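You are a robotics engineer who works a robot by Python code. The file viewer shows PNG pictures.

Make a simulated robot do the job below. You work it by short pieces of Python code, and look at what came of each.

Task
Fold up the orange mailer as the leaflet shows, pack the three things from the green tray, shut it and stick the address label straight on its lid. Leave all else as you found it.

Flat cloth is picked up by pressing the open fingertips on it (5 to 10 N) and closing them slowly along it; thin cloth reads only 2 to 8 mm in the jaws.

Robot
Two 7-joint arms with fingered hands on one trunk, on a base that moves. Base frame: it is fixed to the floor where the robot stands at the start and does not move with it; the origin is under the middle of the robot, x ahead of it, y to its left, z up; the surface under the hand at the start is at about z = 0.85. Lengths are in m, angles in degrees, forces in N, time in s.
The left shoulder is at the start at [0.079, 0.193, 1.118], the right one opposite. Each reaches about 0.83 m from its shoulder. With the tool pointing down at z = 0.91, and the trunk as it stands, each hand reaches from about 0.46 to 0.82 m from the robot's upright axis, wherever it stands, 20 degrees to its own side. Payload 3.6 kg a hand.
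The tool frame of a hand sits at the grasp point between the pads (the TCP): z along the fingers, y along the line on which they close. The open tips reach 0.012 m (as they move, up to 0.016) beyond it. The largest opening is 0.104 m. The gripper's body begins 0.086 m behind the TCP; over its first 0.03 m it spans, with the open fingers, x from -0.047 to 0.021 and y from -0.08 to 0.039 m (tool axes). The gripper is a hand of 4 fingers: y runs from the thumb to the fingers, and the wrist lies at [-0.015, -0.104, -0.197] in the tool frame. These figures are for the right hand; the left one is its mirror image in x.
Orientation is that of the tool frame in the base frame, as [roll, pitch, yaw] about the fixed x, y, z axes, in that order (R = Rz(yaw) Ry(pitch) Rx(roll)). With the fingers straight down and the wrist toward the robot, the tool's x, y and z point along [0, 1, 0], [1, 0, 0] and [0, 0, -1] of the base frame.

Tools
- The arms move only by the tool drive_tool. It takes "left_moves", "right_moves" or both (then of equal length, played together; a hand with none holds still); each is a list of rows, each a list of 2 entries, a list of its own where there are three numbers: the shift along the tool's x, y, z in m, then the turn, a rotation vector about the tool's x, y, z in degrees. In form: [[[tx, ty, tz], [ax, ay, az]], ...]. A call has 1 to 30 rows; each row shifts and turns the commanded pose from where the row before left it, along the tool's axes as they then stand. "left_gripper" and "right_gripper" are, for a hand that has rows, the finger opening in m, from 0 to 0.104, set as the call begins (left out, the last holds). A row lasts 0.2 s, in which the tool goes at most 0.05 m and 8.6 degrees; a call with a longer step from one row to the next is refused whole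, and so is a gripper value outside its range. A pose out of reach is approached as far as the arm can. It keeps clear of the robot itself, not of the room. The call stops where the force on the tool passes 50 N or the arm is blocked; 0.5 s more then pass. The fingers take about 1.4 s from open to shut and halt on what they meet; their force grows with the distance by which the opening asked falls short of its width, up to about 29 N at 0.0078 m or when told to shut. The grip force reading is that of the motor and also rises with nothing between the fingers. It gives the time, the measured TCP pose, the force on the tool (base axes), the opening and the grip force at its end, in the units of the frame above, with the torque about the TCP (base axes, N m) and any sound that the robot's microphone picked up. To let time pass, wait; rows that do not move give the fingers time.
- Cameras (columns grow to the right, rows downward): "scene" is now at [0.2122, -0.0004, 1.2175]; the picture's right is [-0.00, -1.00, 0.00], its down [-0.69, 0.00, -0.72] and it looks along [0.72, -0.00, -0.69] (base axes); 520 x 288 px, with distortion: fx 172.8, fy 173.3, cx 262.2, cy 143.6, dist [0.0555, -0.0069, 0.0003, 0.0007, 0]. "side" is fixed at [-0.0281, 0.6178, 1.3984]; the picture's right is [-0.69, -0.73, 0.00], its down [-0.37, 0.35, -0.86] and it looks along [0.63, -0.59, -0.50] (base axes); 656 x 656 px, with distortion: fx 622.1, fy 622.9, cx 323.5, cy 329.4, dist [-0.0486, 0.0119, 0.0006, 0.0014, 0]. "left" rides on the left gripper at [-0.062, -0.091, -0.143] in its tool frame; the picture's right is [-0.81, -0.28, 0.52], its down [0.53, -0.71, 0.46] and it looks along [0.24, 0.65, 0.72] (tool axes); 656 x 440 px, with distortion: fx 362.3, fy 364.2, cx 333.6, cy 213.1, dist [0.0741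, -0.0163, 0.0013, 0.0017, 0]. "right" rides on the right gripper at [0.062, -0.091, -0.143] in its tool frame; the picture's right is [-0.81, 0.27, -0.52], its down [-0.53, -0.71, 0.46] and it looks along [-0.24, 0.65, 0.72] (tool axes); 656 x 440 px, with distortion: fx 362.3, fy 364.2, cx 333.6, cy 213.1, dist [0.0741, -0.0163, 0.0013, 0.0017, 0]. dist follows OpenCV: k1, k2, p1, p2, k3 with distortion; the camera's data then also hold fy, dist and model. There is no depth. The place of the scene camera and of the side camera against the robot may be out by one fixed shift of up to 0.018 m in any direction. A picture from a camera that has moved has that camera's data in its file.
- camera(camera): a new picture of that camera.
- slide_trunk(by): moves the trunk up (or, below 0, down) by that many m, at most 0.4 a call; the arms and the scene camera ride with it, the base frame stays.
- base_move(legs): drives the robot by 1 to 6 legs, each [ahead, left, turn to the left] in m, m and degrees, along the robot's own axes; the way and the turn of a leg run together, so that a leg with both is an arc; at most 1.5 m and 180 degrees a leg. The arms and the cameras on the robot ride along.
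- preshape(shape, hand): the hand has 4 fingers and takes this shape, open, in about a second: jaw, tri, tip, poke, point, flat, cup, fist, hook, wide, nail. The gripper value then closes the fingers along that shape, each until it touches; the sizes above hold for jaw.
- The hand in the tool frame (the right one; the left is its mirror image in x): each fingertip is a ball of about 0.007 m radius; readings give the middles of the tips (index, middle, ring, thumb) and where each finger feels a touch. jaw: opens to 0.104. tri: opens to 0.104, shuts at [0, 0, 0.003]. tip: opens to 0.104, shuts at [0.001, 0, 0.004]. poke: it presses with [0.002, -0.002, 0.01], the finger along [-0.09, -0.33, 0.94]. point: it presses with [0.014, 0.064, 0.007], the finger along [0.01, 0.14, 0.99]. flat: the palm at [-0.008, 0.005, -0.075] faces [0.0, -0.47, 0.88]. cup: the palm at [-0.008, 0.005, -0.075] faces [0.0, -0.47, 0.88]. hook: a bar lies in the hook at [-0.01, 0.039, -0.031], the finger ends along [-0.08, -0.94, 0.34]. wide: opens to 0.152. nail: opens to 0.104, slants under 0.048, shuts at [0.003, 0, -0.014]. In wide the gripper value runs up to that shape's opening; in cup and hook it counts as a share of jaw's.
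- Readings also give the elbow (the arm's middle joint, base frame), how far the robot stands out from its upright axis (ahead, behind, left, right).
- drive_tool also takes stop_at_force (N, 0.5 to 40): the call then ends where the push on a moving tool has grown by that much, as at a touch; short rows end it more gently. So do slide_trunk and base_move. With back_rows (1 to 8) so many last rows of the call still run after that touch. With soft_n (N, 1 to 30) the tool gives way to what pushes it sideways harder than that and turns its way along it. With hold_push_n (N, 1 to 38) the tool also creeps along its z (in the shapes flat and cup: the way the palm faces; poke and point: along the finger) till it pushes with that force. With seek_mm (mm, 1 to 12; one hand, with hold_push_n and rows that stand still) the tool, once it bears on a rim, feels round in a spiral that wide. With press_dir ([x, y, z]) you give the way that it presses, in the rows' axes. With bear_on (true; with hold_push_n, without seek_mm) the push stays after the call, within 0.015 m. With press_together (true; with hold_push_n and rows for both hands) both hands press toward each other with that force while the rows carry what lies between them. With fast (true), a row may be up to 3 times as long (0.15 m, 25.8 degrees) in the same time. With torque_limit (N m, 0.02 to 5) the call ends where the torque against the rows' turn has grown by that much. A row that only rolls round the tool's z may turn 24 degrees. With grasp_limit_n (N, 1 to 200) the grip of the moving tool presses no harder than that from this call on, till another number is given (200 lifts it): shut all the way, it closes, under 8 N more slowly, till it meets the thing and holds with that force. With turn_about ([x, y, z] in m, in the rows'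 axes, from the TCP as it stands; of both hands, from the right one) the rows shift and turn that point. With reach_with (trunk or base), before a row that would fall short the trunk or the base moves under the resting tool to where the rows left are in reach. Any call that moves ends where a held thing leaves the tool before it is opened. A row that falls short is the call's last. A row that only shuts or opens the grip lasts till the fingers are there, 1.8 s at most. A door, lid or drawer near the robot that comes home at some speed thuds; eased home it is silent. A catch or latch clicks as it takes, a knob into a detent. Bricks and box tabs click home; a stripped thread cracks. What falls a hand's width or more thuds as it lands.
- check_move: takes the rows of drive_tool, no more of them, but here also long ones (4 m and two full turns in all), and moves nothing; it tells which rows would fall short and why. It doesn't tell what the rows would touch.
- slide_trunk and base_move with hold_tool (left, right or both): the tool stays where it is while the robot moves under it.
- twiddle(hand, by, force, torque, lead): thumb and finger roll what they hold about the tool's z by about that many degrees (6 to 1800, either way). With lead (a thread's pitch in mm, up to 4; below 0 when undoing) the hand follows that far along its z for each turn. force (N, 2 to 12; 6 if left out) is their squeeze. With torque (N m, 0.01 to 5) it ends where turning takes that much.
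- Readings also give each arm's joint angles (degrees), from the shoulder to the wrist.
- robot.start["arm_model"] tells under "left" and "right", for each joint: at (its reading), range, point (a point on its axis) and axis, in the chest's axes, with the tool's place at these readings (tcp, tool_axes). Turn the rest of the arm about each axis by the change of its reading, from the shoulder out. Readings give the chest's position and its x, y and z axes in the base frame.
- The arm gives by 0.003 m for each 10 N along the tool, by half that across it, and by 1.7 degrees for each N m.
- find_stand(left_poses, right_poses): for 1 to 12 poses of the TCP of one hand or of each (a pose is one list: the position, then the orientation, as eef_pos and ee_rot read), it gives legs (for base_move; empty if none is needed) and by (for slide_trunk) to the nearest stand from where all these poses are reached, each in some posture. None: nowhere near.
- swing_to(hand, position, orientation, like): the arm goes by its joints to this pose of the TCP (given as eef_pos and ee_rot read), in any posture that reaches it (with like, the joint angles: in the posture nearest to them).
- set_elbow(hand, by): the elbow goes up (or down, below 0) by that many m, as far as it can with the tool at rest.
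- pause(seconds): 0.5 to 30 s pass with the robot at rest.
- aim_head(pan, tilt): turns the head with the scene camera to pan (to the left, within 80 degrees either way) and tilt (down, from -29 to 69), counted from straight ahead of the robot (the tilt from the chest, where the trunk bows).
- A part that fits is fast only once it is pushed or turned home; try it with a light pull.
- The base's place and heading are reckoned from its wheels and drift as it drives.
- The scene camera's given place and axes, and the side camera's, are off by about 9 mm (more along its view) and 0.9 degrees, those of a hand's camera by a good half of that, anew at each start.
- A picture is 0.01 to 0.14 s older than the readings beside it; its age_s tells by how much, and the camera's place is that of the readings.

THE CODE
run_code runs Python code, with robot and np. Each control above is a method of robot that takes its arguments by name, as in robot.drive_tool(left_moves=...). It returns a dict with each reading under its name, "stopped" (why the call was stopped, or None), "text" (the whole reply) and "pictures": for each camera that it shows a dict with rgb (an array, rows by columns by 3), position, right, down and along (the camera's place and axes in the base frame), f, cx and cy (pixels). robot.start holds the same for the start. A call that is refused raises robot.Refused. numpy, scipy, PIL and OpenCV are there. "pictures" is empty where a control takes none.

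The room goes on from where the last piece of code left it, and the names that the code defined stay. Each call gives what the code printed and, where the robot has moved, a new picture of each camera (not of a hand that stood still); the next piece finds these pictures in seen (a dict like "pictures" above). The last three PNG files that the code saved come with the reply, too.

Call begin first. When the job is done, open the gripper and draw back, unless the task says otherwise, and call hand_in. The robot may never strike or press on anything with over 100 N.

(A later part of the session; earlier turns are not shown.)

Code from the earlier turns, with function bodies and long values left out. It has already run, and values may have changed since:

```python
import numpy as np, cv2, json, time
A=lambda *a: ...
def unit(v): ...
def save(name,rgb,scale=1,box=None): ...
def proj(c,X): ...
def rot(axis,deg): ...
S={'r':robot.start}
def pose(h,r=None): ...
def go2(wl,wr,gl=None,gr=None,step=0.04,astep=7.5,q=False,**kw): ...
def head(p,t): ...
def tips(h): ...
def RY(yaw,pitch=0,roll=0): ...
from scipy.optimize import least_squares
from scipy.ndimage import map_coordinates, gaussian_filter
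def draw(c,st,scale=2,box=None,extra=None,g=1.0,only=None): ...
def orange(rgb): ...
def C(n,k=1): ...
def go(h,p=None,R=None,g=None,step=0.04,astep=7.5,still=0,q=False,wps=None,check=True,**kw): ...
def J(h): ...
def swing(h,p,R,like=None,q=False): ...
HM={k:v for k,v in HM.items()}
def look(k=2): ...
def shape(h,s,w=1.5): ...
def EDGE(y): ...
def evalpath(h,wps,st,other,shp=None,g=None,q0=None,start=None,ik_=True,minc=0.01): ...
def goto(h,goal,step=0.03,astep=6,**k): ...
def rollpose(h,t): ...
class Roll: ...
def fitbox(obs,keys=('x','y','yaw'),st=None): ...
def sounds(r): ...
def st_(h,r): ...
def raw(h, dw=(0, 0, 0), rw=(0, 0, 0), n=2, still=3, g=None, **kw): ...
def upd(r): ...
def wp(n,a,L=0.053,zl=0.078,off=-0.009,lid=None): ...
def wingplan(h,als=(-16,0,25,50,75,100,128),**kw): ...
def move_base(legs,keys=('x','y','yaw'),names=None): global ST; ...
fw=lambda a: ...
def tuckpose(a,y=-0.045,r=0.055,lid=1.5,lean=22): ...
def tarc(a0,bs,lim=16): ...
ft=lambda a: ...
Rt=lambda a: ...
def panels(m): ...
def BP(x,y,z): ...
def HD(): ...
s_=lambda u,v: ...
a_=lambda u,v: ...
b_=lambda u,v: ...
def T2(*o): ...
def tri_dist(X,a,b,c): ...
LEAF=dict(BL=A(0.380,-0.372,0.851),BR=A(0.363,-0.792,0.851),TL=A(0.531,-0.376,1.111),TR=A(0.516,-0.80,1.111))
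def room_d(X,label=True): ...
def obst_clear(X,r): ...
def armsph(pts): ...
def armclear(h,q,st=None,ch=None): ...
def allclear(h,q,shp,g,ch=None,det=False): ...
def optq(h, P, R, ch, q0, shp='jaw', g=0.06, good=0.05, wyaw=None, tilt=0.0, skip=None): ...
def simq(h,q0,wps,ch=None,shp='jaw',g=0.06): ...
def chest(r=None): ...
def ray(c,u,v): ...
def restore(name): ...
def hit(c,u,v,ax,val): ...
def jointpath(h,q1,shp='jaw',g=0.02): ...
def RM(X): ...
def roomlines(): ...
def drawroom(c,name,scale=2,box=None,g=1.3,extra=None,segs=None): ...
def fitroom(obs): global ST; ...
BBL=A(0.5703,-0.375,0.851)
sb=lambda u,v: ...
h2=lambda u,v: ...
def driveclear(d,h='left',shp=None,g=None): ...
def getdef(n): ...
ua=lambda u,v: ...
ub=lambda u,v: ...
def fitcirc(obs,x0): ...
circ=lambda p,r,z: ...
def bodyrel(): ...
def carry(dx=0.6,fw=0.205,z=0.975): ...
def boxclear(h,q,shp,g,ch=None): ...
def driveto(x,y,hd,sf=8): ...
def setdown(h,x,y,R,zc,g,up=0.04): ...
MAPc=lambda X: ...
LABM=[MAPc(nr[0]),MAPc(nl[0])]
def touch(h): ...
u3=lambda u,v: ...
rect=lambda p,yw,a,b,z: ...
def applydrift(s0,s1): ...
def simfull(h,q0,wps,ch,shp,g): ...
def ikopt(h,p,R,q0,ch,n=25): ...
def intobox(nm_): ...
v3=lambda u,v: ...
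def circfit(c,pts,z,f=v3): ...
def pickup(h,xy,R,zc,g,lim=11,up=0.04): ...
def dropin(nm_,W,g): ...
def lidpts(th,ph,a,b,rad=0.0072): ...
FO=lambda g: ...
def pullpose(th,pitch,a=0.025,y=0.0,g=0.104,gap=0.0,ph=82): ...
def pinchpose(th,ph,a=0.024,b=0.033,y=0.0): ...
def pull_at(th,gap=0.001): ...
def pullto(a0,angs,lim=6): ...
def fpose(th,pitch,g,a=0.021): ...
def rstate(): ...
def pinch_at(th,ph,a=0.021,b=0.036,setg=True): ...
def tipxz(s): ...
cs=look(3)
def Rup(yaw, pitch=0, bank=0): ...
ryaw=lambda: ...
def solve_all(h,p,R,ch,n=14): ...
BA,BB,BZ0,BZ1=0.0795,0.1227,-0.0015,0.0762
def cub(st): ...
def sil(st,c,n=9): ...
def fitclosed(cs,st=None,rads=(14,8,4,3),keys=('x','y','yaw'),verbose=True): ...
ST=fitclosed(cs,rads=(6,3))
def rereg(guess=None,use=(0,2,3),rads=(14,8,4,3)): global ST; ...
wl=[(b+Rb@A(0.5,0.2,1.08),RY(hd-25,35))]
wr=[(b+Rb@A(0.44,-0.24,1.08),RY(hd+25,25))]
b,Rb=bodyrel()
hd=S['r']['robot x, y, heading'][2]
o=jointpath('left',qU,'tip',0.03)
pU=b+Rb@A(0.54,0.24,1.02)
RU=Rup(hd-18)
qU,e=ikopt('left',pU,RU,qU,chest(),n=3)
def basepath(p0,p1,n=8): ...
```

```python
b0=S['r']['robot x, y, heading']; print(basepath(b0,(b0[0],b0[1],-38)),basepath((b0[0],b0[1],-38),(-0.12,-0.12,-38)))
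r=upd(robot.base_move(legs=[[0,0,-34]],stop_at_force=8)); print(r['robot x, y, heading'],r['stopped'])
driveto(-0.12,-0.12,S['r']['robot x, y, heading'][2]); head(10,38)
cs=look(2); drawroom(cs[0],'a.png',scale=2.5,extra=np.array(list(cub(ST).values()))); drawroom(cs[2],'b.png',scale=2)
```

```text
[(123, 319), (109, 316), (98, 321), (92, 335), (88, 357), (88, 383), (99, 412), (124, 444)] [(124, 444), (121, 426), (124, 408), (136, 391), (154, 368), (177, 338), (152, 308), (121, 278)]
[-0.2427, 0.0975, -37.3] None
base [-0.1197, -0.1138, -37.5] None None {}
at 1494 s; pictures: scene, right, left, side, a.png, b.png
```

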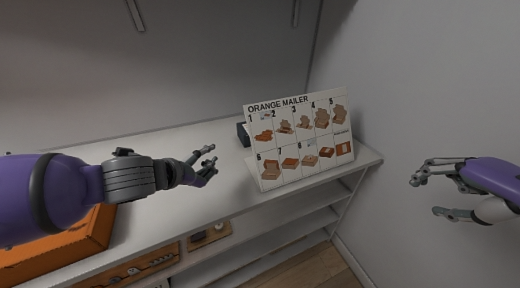

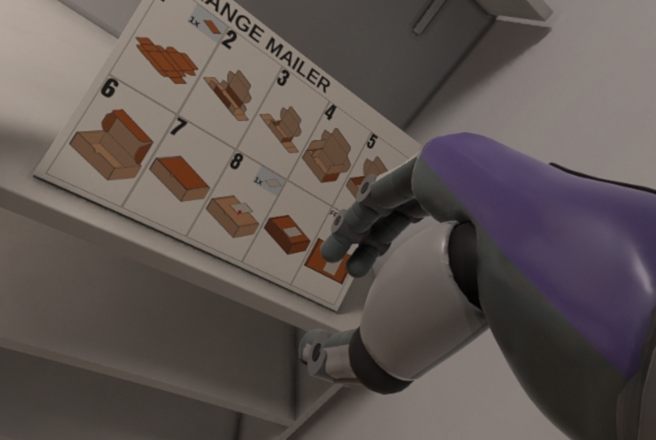

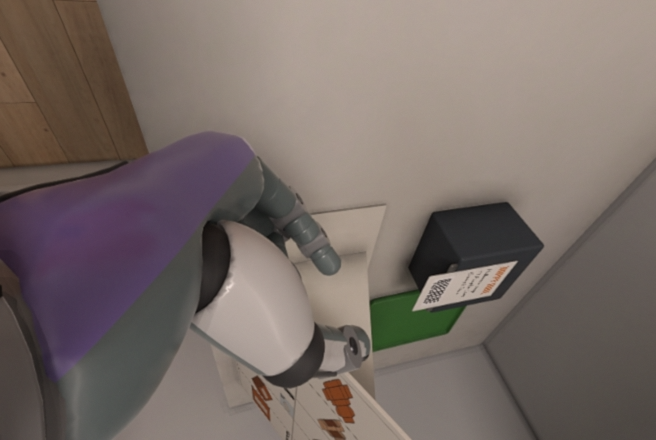

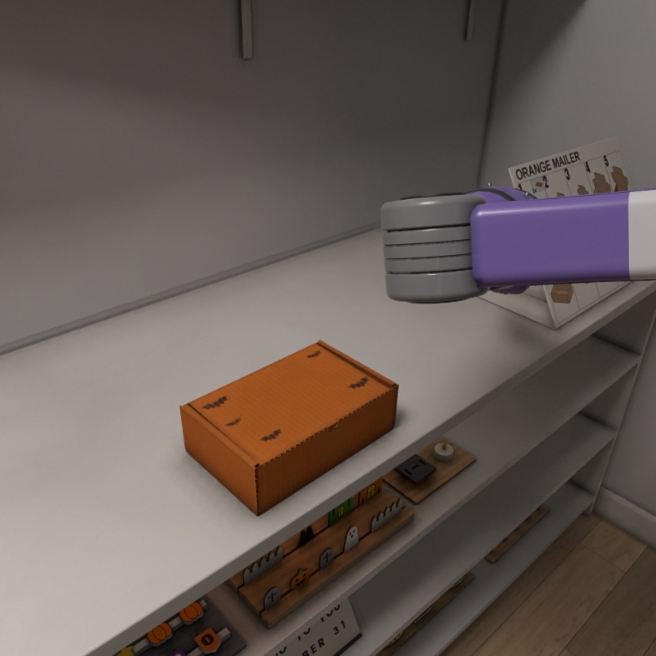

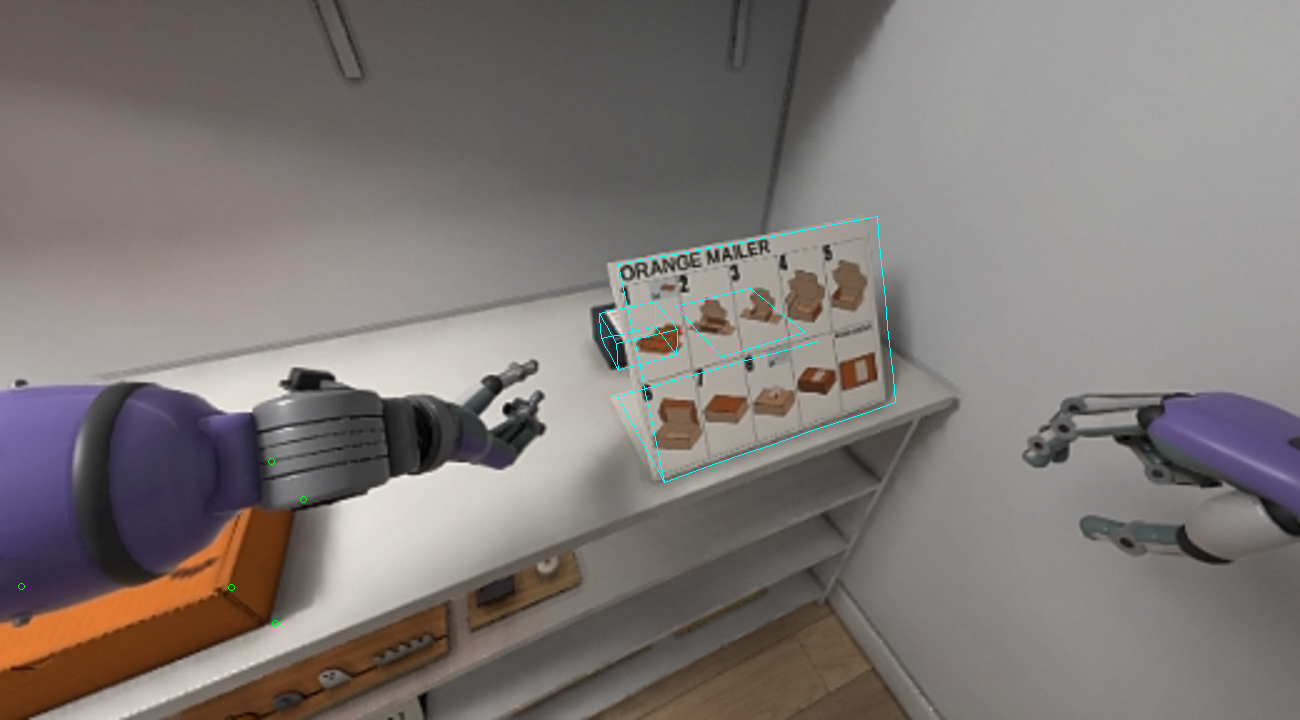

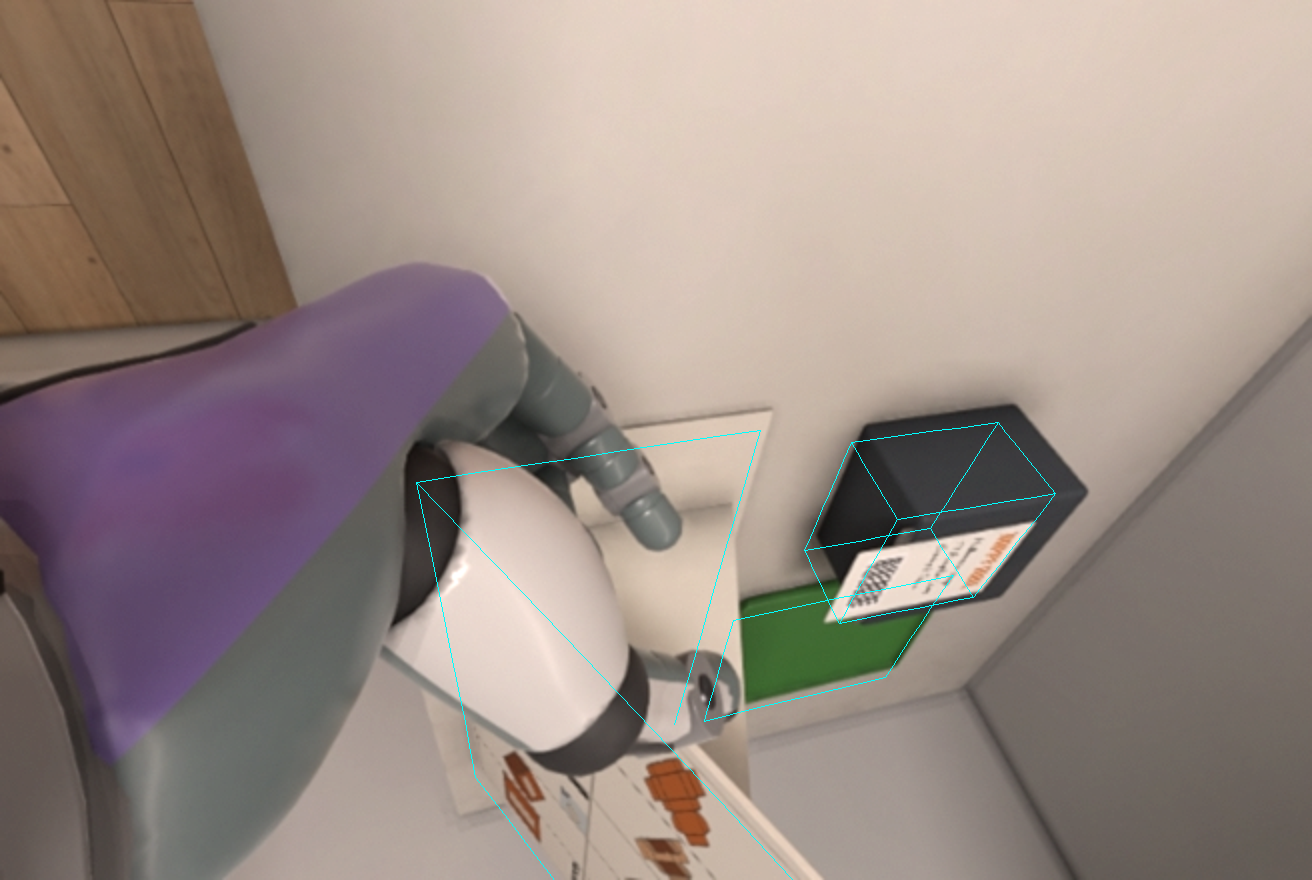

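```python
def fitroom2(obs):
    global ST
    c0=A(0.5,-0.45,0)
    def mk(x): Rz=rot([0,0,1],x[2]); return Rz,c0+A(x[0],x[1],0)-Rz@c0
    def f(x):
        Rz,t=mk(x); return np.concatenate([proj(c,Rz@(RM(P) if m else A(P))+t)[0]-A(uv) for c,P,uv,m in obs])
    s=least_squares(f,[0,0,0.],x_scale=[0.01,0.01,1]); print('room shift',s.x.round(4),s.fun.round(1)); Rz,t=mk(s.x)
    b=Rz@A(ST['x'],ST['y'],0)+t; s1=dict(ST,x=b[0],y=b[1],yaw=ST['yaw']+s.x[2]); applydrift(ST,s1); ST=s1
us=lambda u,v:((u+0.5)/2.5-0.5,(v+0.5)/2.5-0.5)
fitroom2([(cs[0],LEAF['TL'],us(608,263),1),(cs[0],LEAF['TR'],us(868,217),1),(cs[0],LEAF['BR'],us(887,402),1),(cs[0],LEAF['BL'],us(659,478),1),(cs[2],BBL,ub(772,409),1),(cs[2],LABM[1],ub(859,552),1),(cs[2],LABM[0],ub(823,622),1),(cs[3],LEAF['BL'],(33,177),1),(cs[0],cub(ST)[(-1,-1,-1)],us(268,628),0)])
PL=RM(A(0.612,-0.441,0.9245)); print(PL,ryaw(),EDGE(-0.15))
tgt=(-0.02,-0.135,S['r']['robot x, y, heading'][2]); print(basepath(S['r']['robot x, y, heading'],tgt))
driveto(*tgt)
cs=look(2); drawroom(cs[0],'a.png',scale=2.5,extra=np.array(list(cub(ST).values()))); drawroom(cs[2],'b.png',scale=2,extra=np.array([RM(x) for x in LABM]))
```

```text
room shift [0.0064 0.0145 0.7534] [-0.7  0.9 -1.3 -0.4 -0.9 -0.5 -1.9  1.8  0.9  0.5  0.1  3.7  0.4  2.2  0.5 -0.1 -3.7  0.9]
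drift -0.0017 0.0144 0.75
[ 0.6055 -0.4539  0.9245] -1.507854783200987 0.35507157813836315
[(119, 276), (116, 273), (113, 271), (110, 268), (109, 265), (109, 263), (110, 251), (113, 239)]
base [-0.017, -0.1392, -37.6] None None {}
at 1497 s; pictures: scene, right, left, side, a.png, b.png
```

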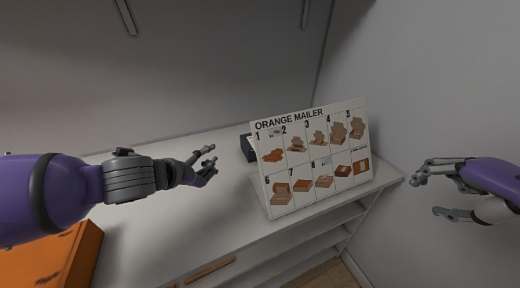

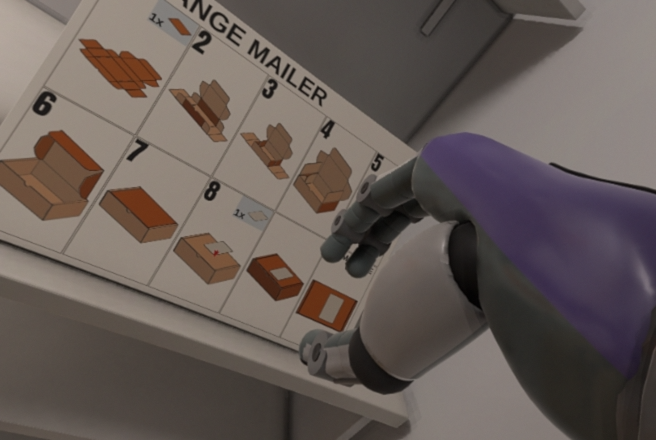

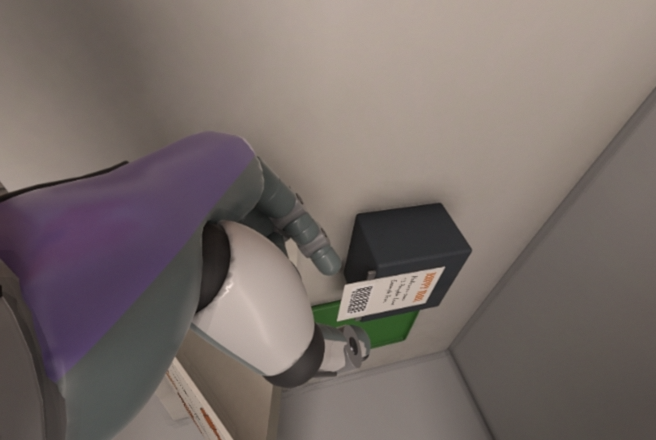

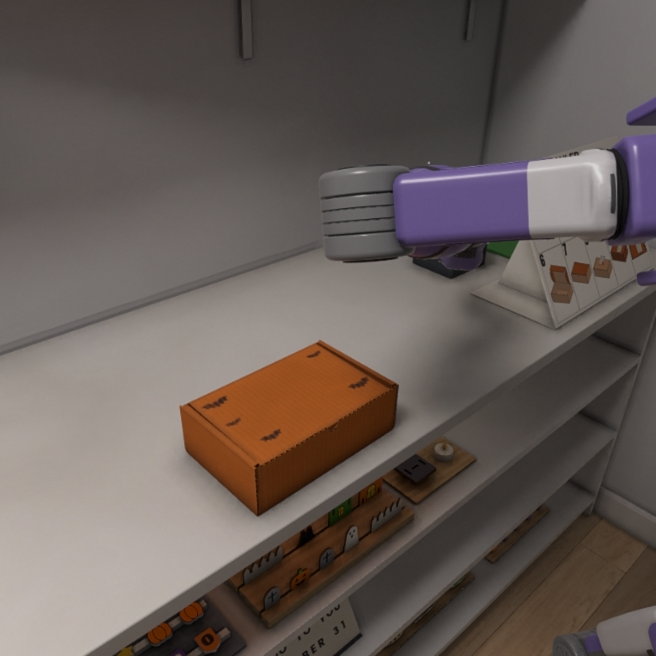

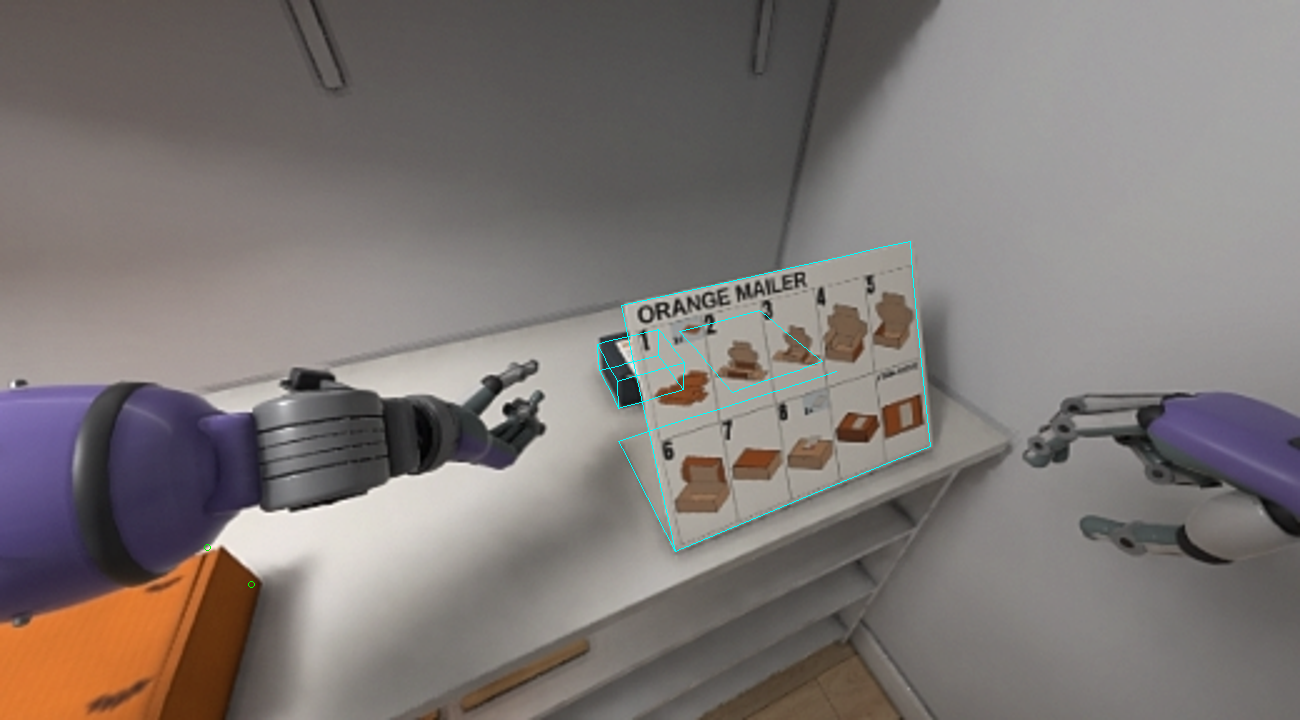

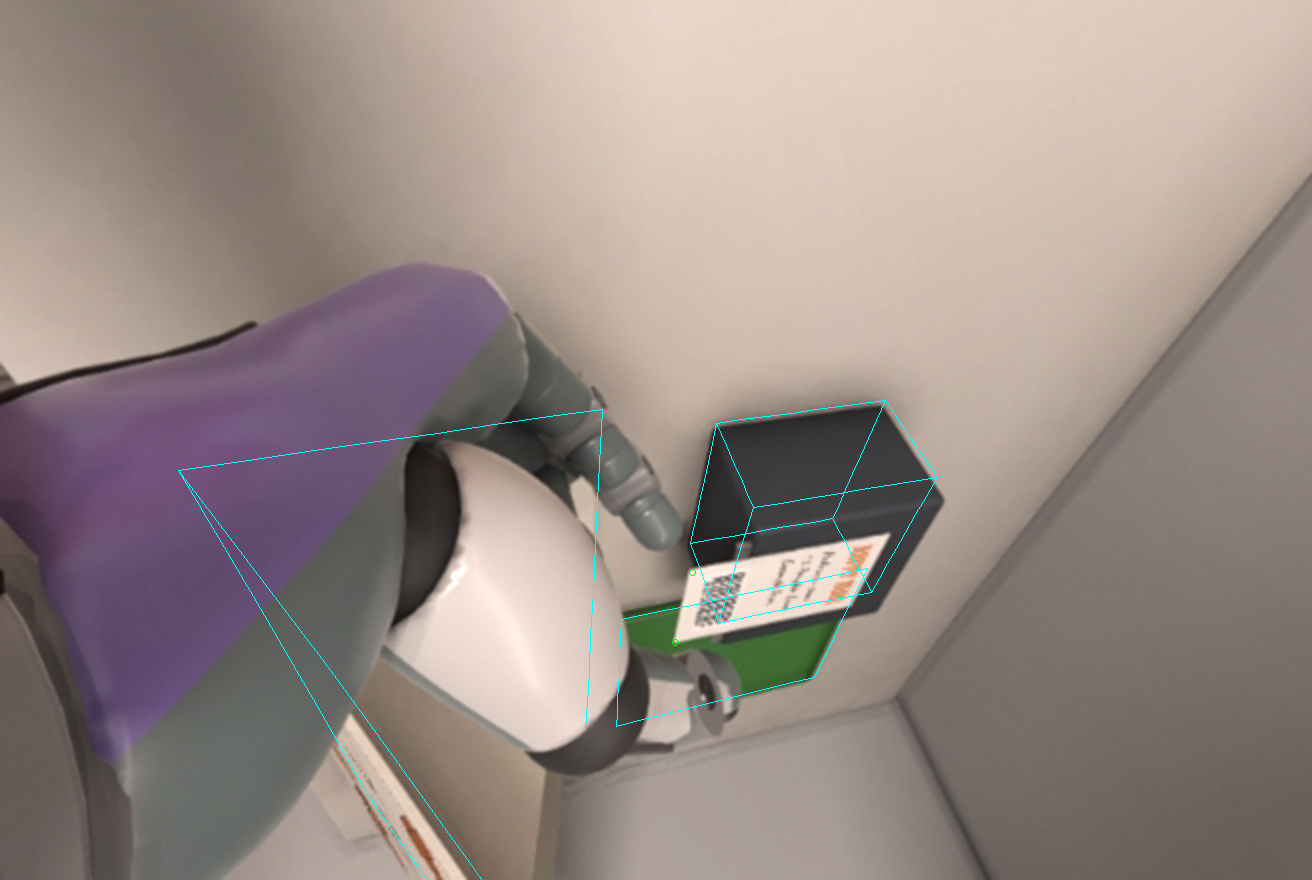

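```python
V1=C('left',3); RL=Rup(-58+ryaw())
w=[(A(0.62,-0.40,0.985),RL)]; print(simq('left',J('left'),w,shp='tip',g=0.03)); go('left',wps=w,step=0.02,still=2); V2=C('left',3)
w=[(A(0.575,-0.39,0.97),RL),(PL-RL[:,2]*0.06+A(0,0.005,0.003),RL)]; print(simq('left',J('left'),w,shp='tip',g=0.03)); go('left',wps=w,step=0.012,still=2); V3=C('left',3)
print(allclear('left',J('left'),None,None,det=True),J('left'))
save('a.png',V1['rgb'],7,(320,190,500,340)); save('b.png',V2['rgb'],4,(250,150,570,400)); save('c.png',V3['rgb'],4,(290,200,610,440))
```

```text
([(25, 101, 34)], array([  86.9597,   49.539 ,  -86.233 ,   91.1877,   40.0807,  -30.1785, -136.23  ]))
  left [0.6205, -0.4, 0.9832] [-90.1, 0.0, -149.6] F [0.2, 0.1, 0.4] w 0.0278 g 0.0 
([(41, 107, 37), (46, 102, 37)], array([  75.8098,   47.9045,  -82.3775,   95.047 ,   22.4583,  -32.1258, -124.6986]))
  left [0.5746, -0.396, 0.9267] [-90.2, 0.0, -149.5] F [0.3, -0.6, 0.4] w 0.0278 g 0.0 
{'leaf': (67, 'palm'), 'gus': (74, 'itip'), 'disp': (45, 'itip'), 'label': (38, 'itip')} [  75.8   48.1  -82.5   95.1   22.7  -32.  -125. ]
at 1502 s; pictures: scene, left, side, a.png, b.png, c.png
```

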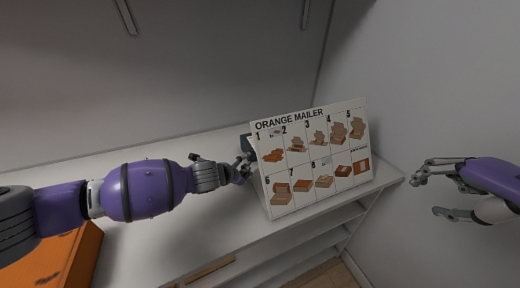

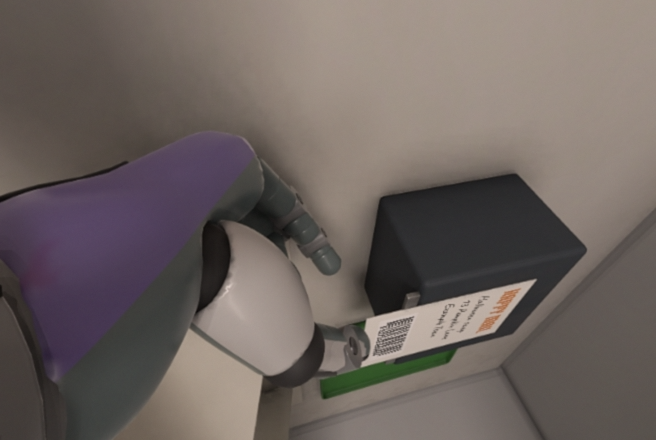

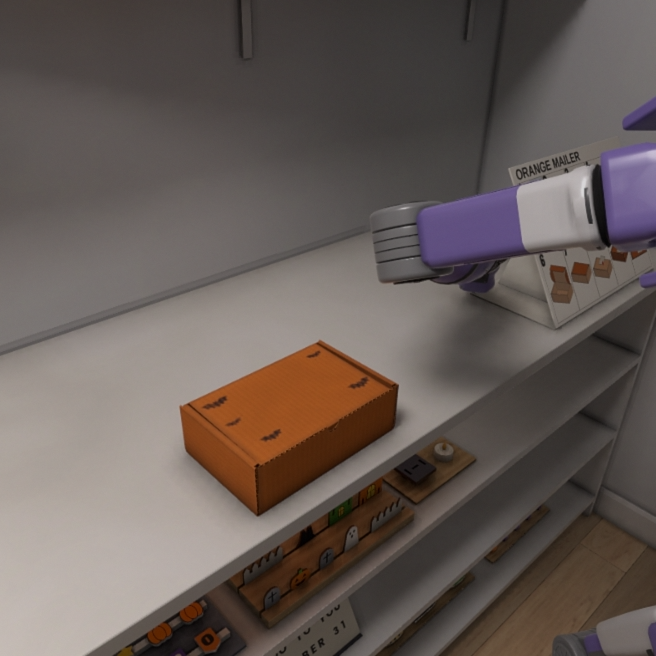

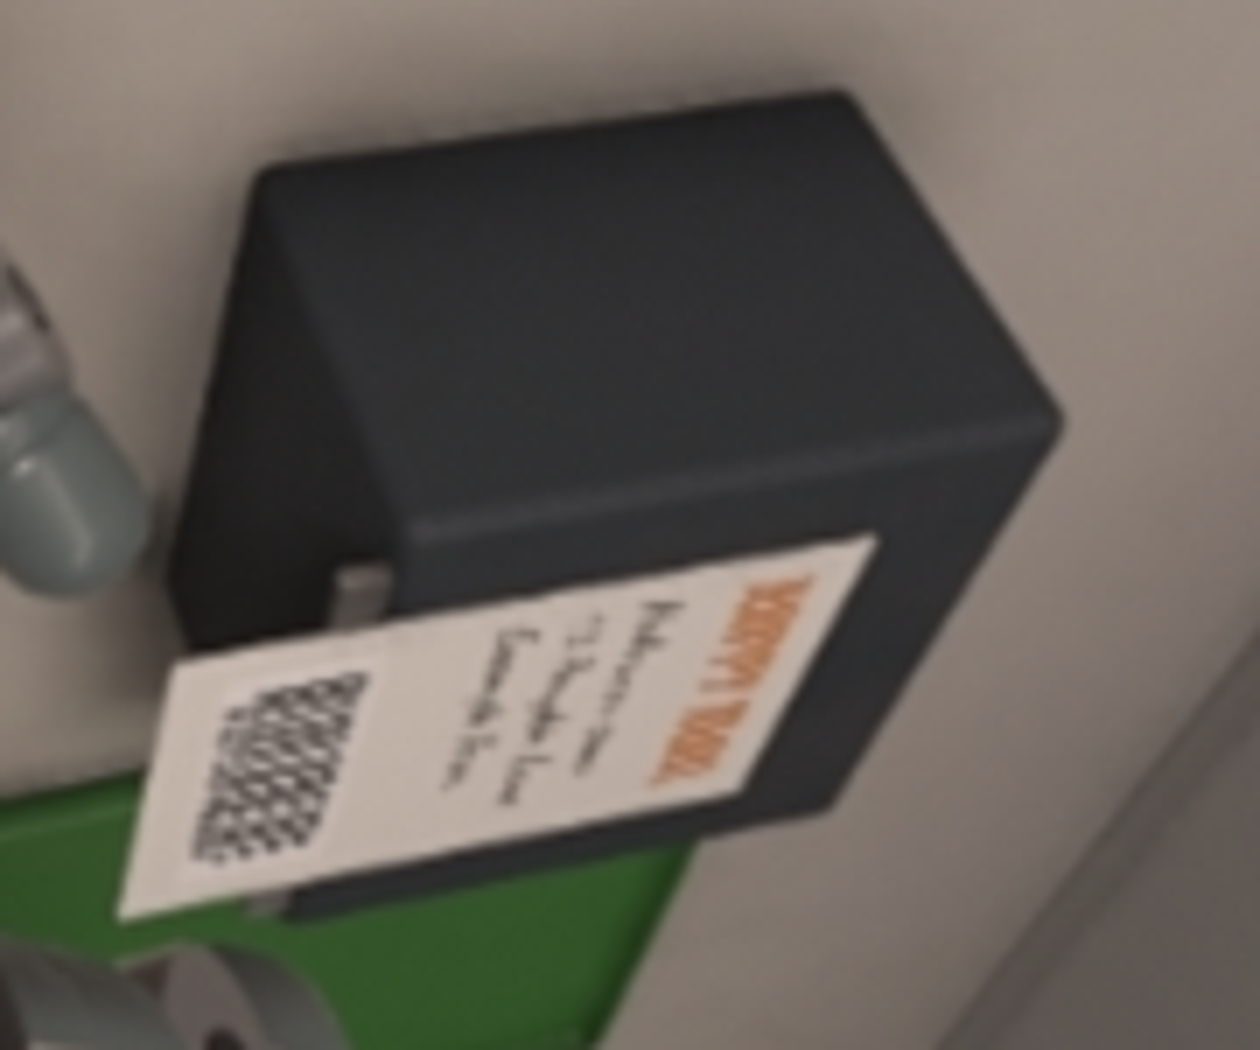

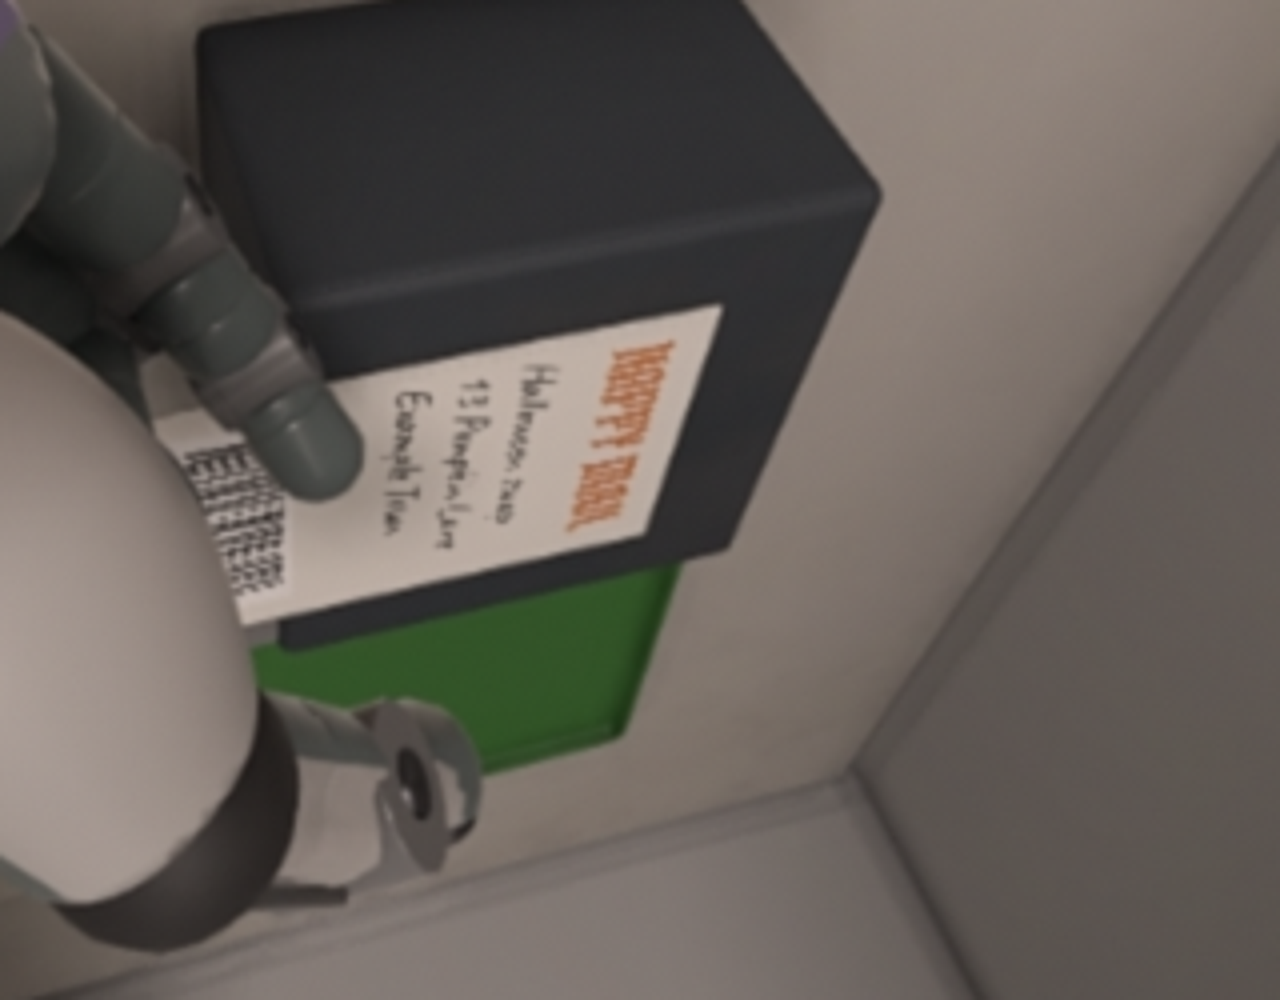

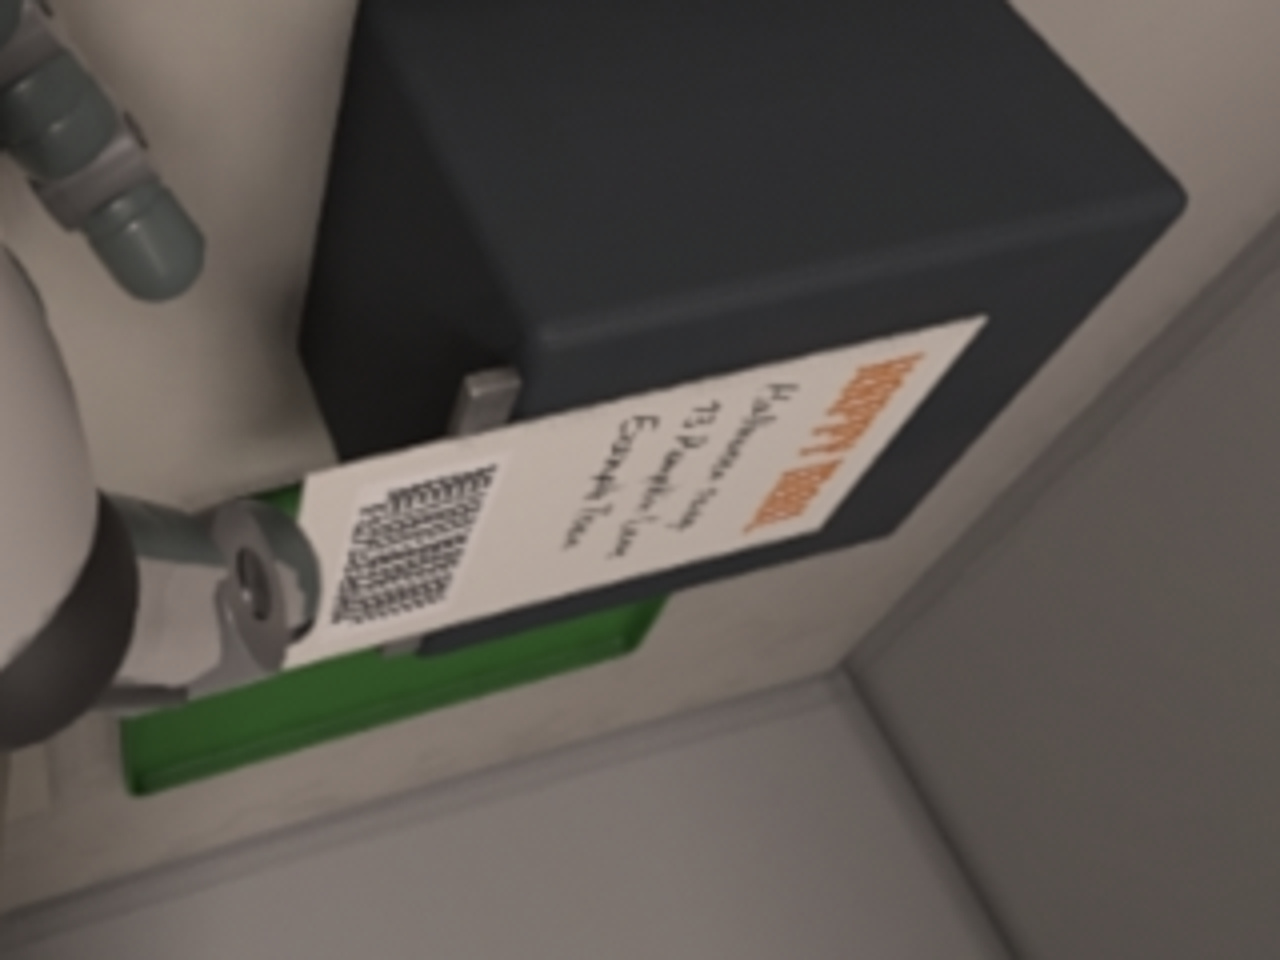

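```python
def crop(x0,y0,s): return lambda u,v:(x0+(u+0.5)/s-0.5,y0+(v+0.5)/s-0.5)
f1,f2,f3=crop(320,190,7),crop(250,150,4),crop(290,200,4)
LNL=T2((V1,f1(174,663)),(V3,f3(305,473))); LFL=T2((V1,f1(880,534)),(V2,f2(723,303)),(V3,f3(990,314))); LFR=T2((V1,f1(740,792)),(V2,f2(645,534)),(V3,f3(821,528)))
bar=T2((V1,f1(337,570)),(V3,f3(467,377)))
print(LNL,LFL,LFR,bar,sep='\n')
for z in (0.922,0.9245,0.927):
    for c,f,pts in ((V1,f1,[(174,663),(880,534),(740,792),(117,922)]),(V3,f3,[(305,473),(990,314),(821,528)])):
        P_=np.array([hit(c,*f(*p),2,z) for p in pts]); print(z,P_[:,:2].round(4).tolist(),np.linalg.norm(P_[0]-P_[1]).round(4),np.linalg.norm(P_[2]-P_[1]).round(4))
```

```text
(array([ 0.5952, -0.4435,  0.92  ]), [0.0002, 0.0002])
(array([ 0.7073, -0.442 ,  0.9256]), [0.0001, 0.0009, 0.0009])
(array([ 0.7024, -0.5193,  0.9255]), [0.0004, 0.0009, 0.0012])
(array([ 0.6199, -0.4284,  0.9195]), [0.0006, 0.0006])
0.922 [[0.5943, -0.44], [0.7111, -0.4485], [0.7059, -0.5278], [0.5888, -0.519]] 0.1171 0.0795
0.922 [[0.5946, -0.4393], [0.7132, -0.4488], [0.708, -0.528]] 0.1189 0.0794
0.9245 [[0.5933, -0.4356], [0.7085, -0.444], [0.7034, -0.5222], [0.5879, -0.5136]] 0.1155 0.0784
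0.9245 [[0.5936, -0.4337], [0.7089, -0.4429], [0.7039, -0.52]] 0.1157 0.0772
0.927 [[0.5923, -0.4312], [0.7059, -0.4395], [0.7008, -0.5166], [0.5869, -0.5081]] 0.114 0.0773
0.927 [[0.5925, -0.4281], [0.7047, -0.4371], [0.6998, -0.512]] 0.1125 0.0751
at 1502 s; pictures: none, as the robot has not moved
```

```python
LY=-4.5; e1=rot([0,0,1],LY)@A(1,0,0); e2=rot([0,0,1],LY)@A(0,-1,0)
NL=A(0.5935,-0.4345,0.9245); PIN=NL+0.011*e1+0.017*e2; PO_=A(-0.001,0,0.004); pG=PIN-RL@PO_
o,q=simq('left',J('left'),[(pG,RL)],shp='tip',g=0.03); print(o,allclear('left',q,'tip',0.03,det=True))
go('left',pG-RL[:,2]*0.03,RL,step=0.008,stop_at_force=2,q=True)
r=go('left',pG,RL,step=0.004,stop_at_force=2); print(tips('left').round(4)[[0,3]],PIN,J('left'))
c=C('left',3); draw(c,None,4,(230,160,550,400),extra=np.array([PIN,NL,NL+0.1155*e1,NL+0.1155*e1+0.077*e2])).save('a.png')
head(5,42); sc=C('scene',3); save('b.png',np.clip(sc['rgb']*1.5,0,255).astype(np.uint8),8,(170,90,330,210))
```

```text
[(42, 50, 12)] {'leaf': (30, 'wrist'), 'gus': (35, 'ring'), 'disp': (16, 'itip'), 'label': (12, 'thtip')}
  left [0.6006, -0.4494, 0.9247] [-89.8, 0.2, -149.7] F [0.3, -0.3, 0.2] w 0.0278 g 0.2 
[[ 0.6034 -0.4529  0.9033]
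 [ 0.6012 -0.4512  0.9477]] [ 0.6031 -0.4523  0.9245] [  80.6   37.9  -85.1   80.5   28.4  -28.4 -129.2]
at 1506 s; pictures: scene, left, side, a.png, b.png
```

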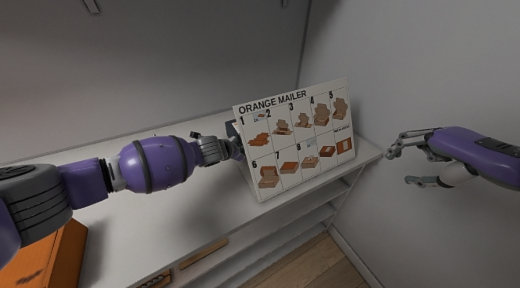

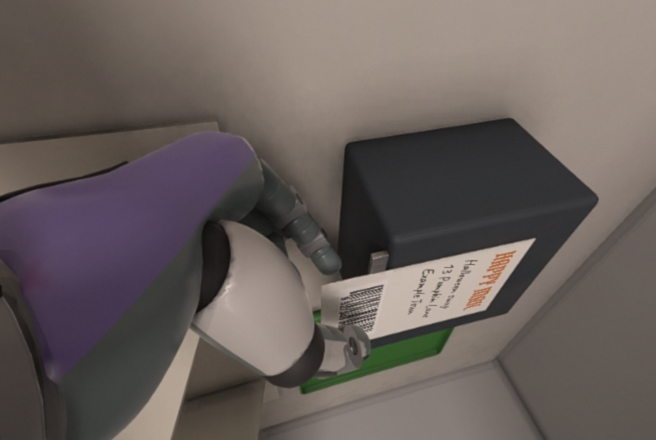

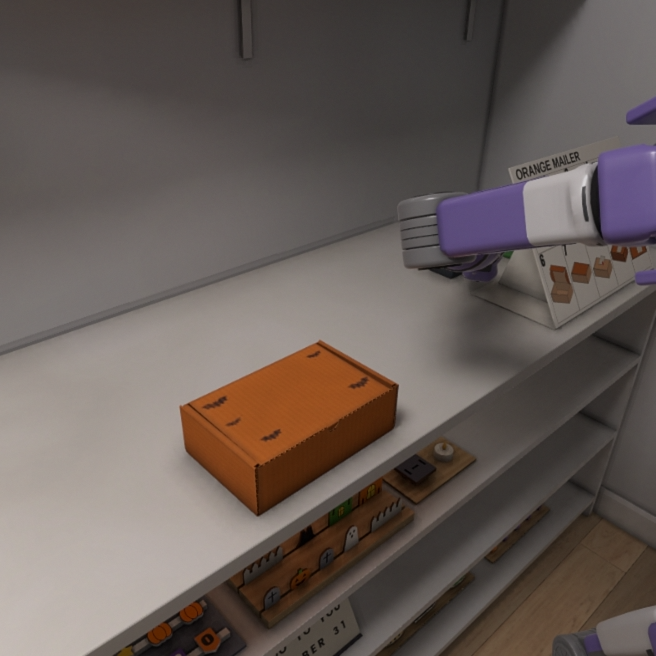

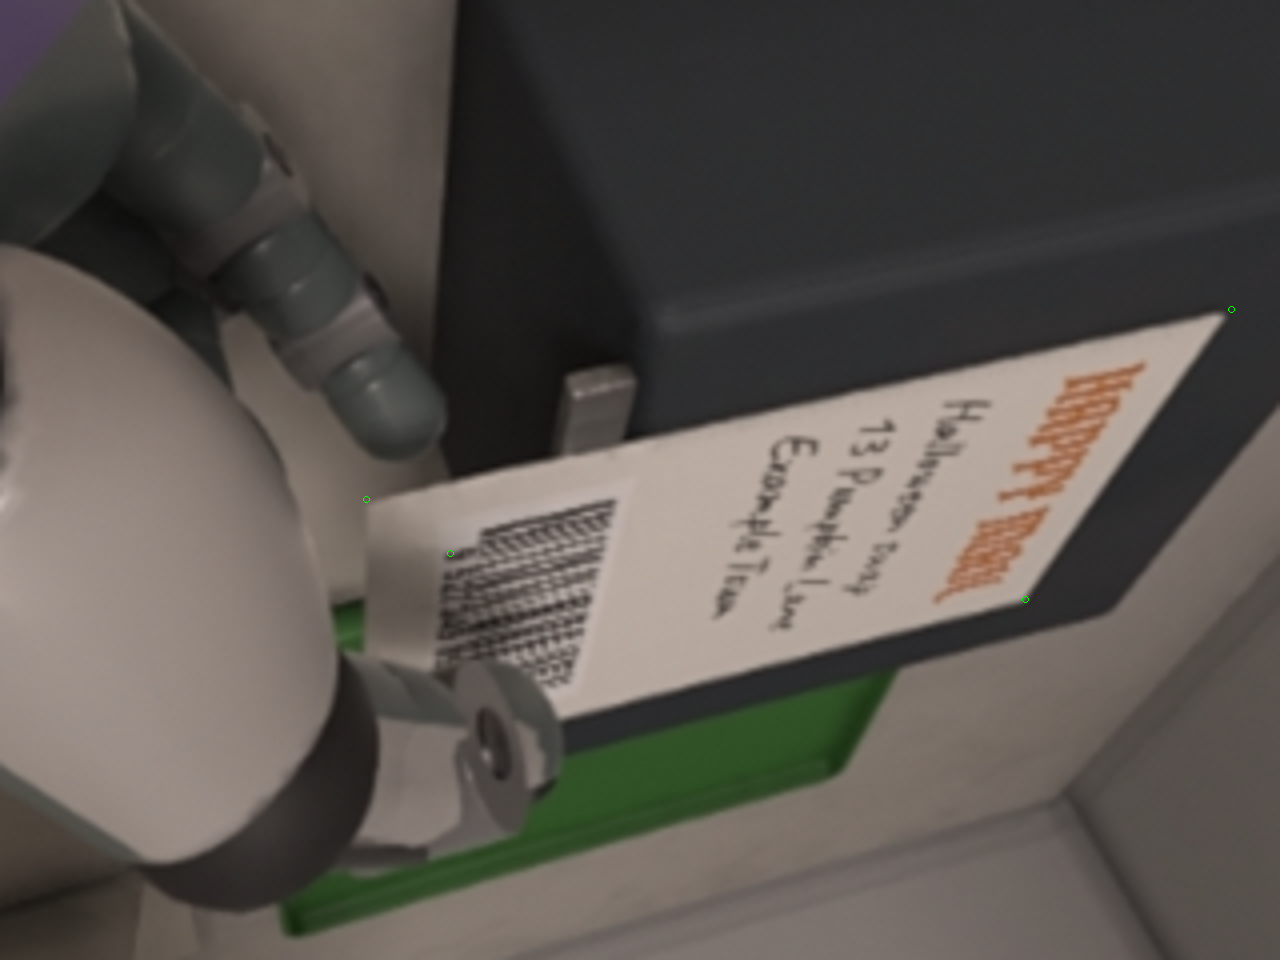

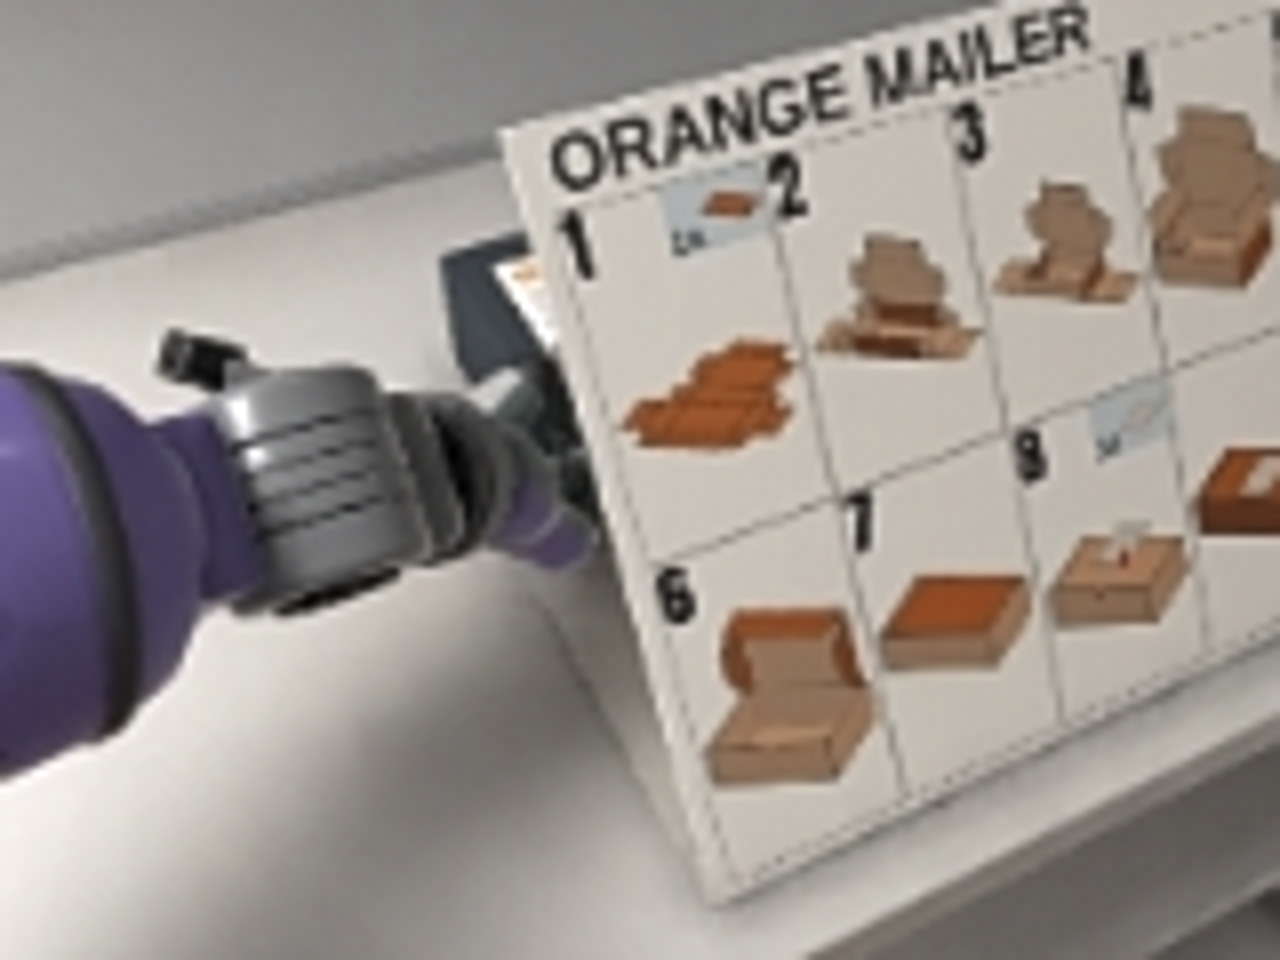

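```python
go('left',g=0.012,still=3,q=True); print(S['r']['left_fingertips'],tips('left')[[0,3]].round(4),touch('left'))
c1=C('left',2)
r=go('left',g=0.0,still=6,grasp_limit_n=10); print(S['r']['left_fingertips'],tips('left')[[0,3]].round(4))
c=C('left',3); ex=np.array([PIN,NL,NL+0.1155*e1,NL+0.1155*e1+0.077*e2])
draw(c1,None,4,(230,160,550,400),extra=ex).save('a.png'); draw(c,None,4,(230,160,550,400),extra=ex).save('b.png')
```

```text
[[-0.0011, 0.0133, 0.004], [0.0096, -0.0044, -0.0467], [0.0245, -0.0069, -0.0546], [-0.0001, -0.0133, 0.0028]] [[ 0.6037 -0.4523  0.9116]
 [ 0.6021 -0.4518  0.9382]] None
  left [0.6, -0.4497, 0.9251] [-89.7, 0.3, -149.6] F [0.4, -1.4, 1.7] w 0.0 g 10.1 [[-0.0016, 0.0009, 0.0031], None, None, [0.0001, -0.001, 0.0035]]
[[-0.0018, 0.0035, 0.0022], [0.0087, -0.0036, -0.0576], [0.0253, -0.0061, -0.0655], [-0.0006, -0.0062, 0.0033]] [[ 0.6027 -0.4507  0.9216]
 [ 0.6021 -0.4522  0.9313]]
at 1510 s; pictures: scene, left, side, a.png, b.png
```

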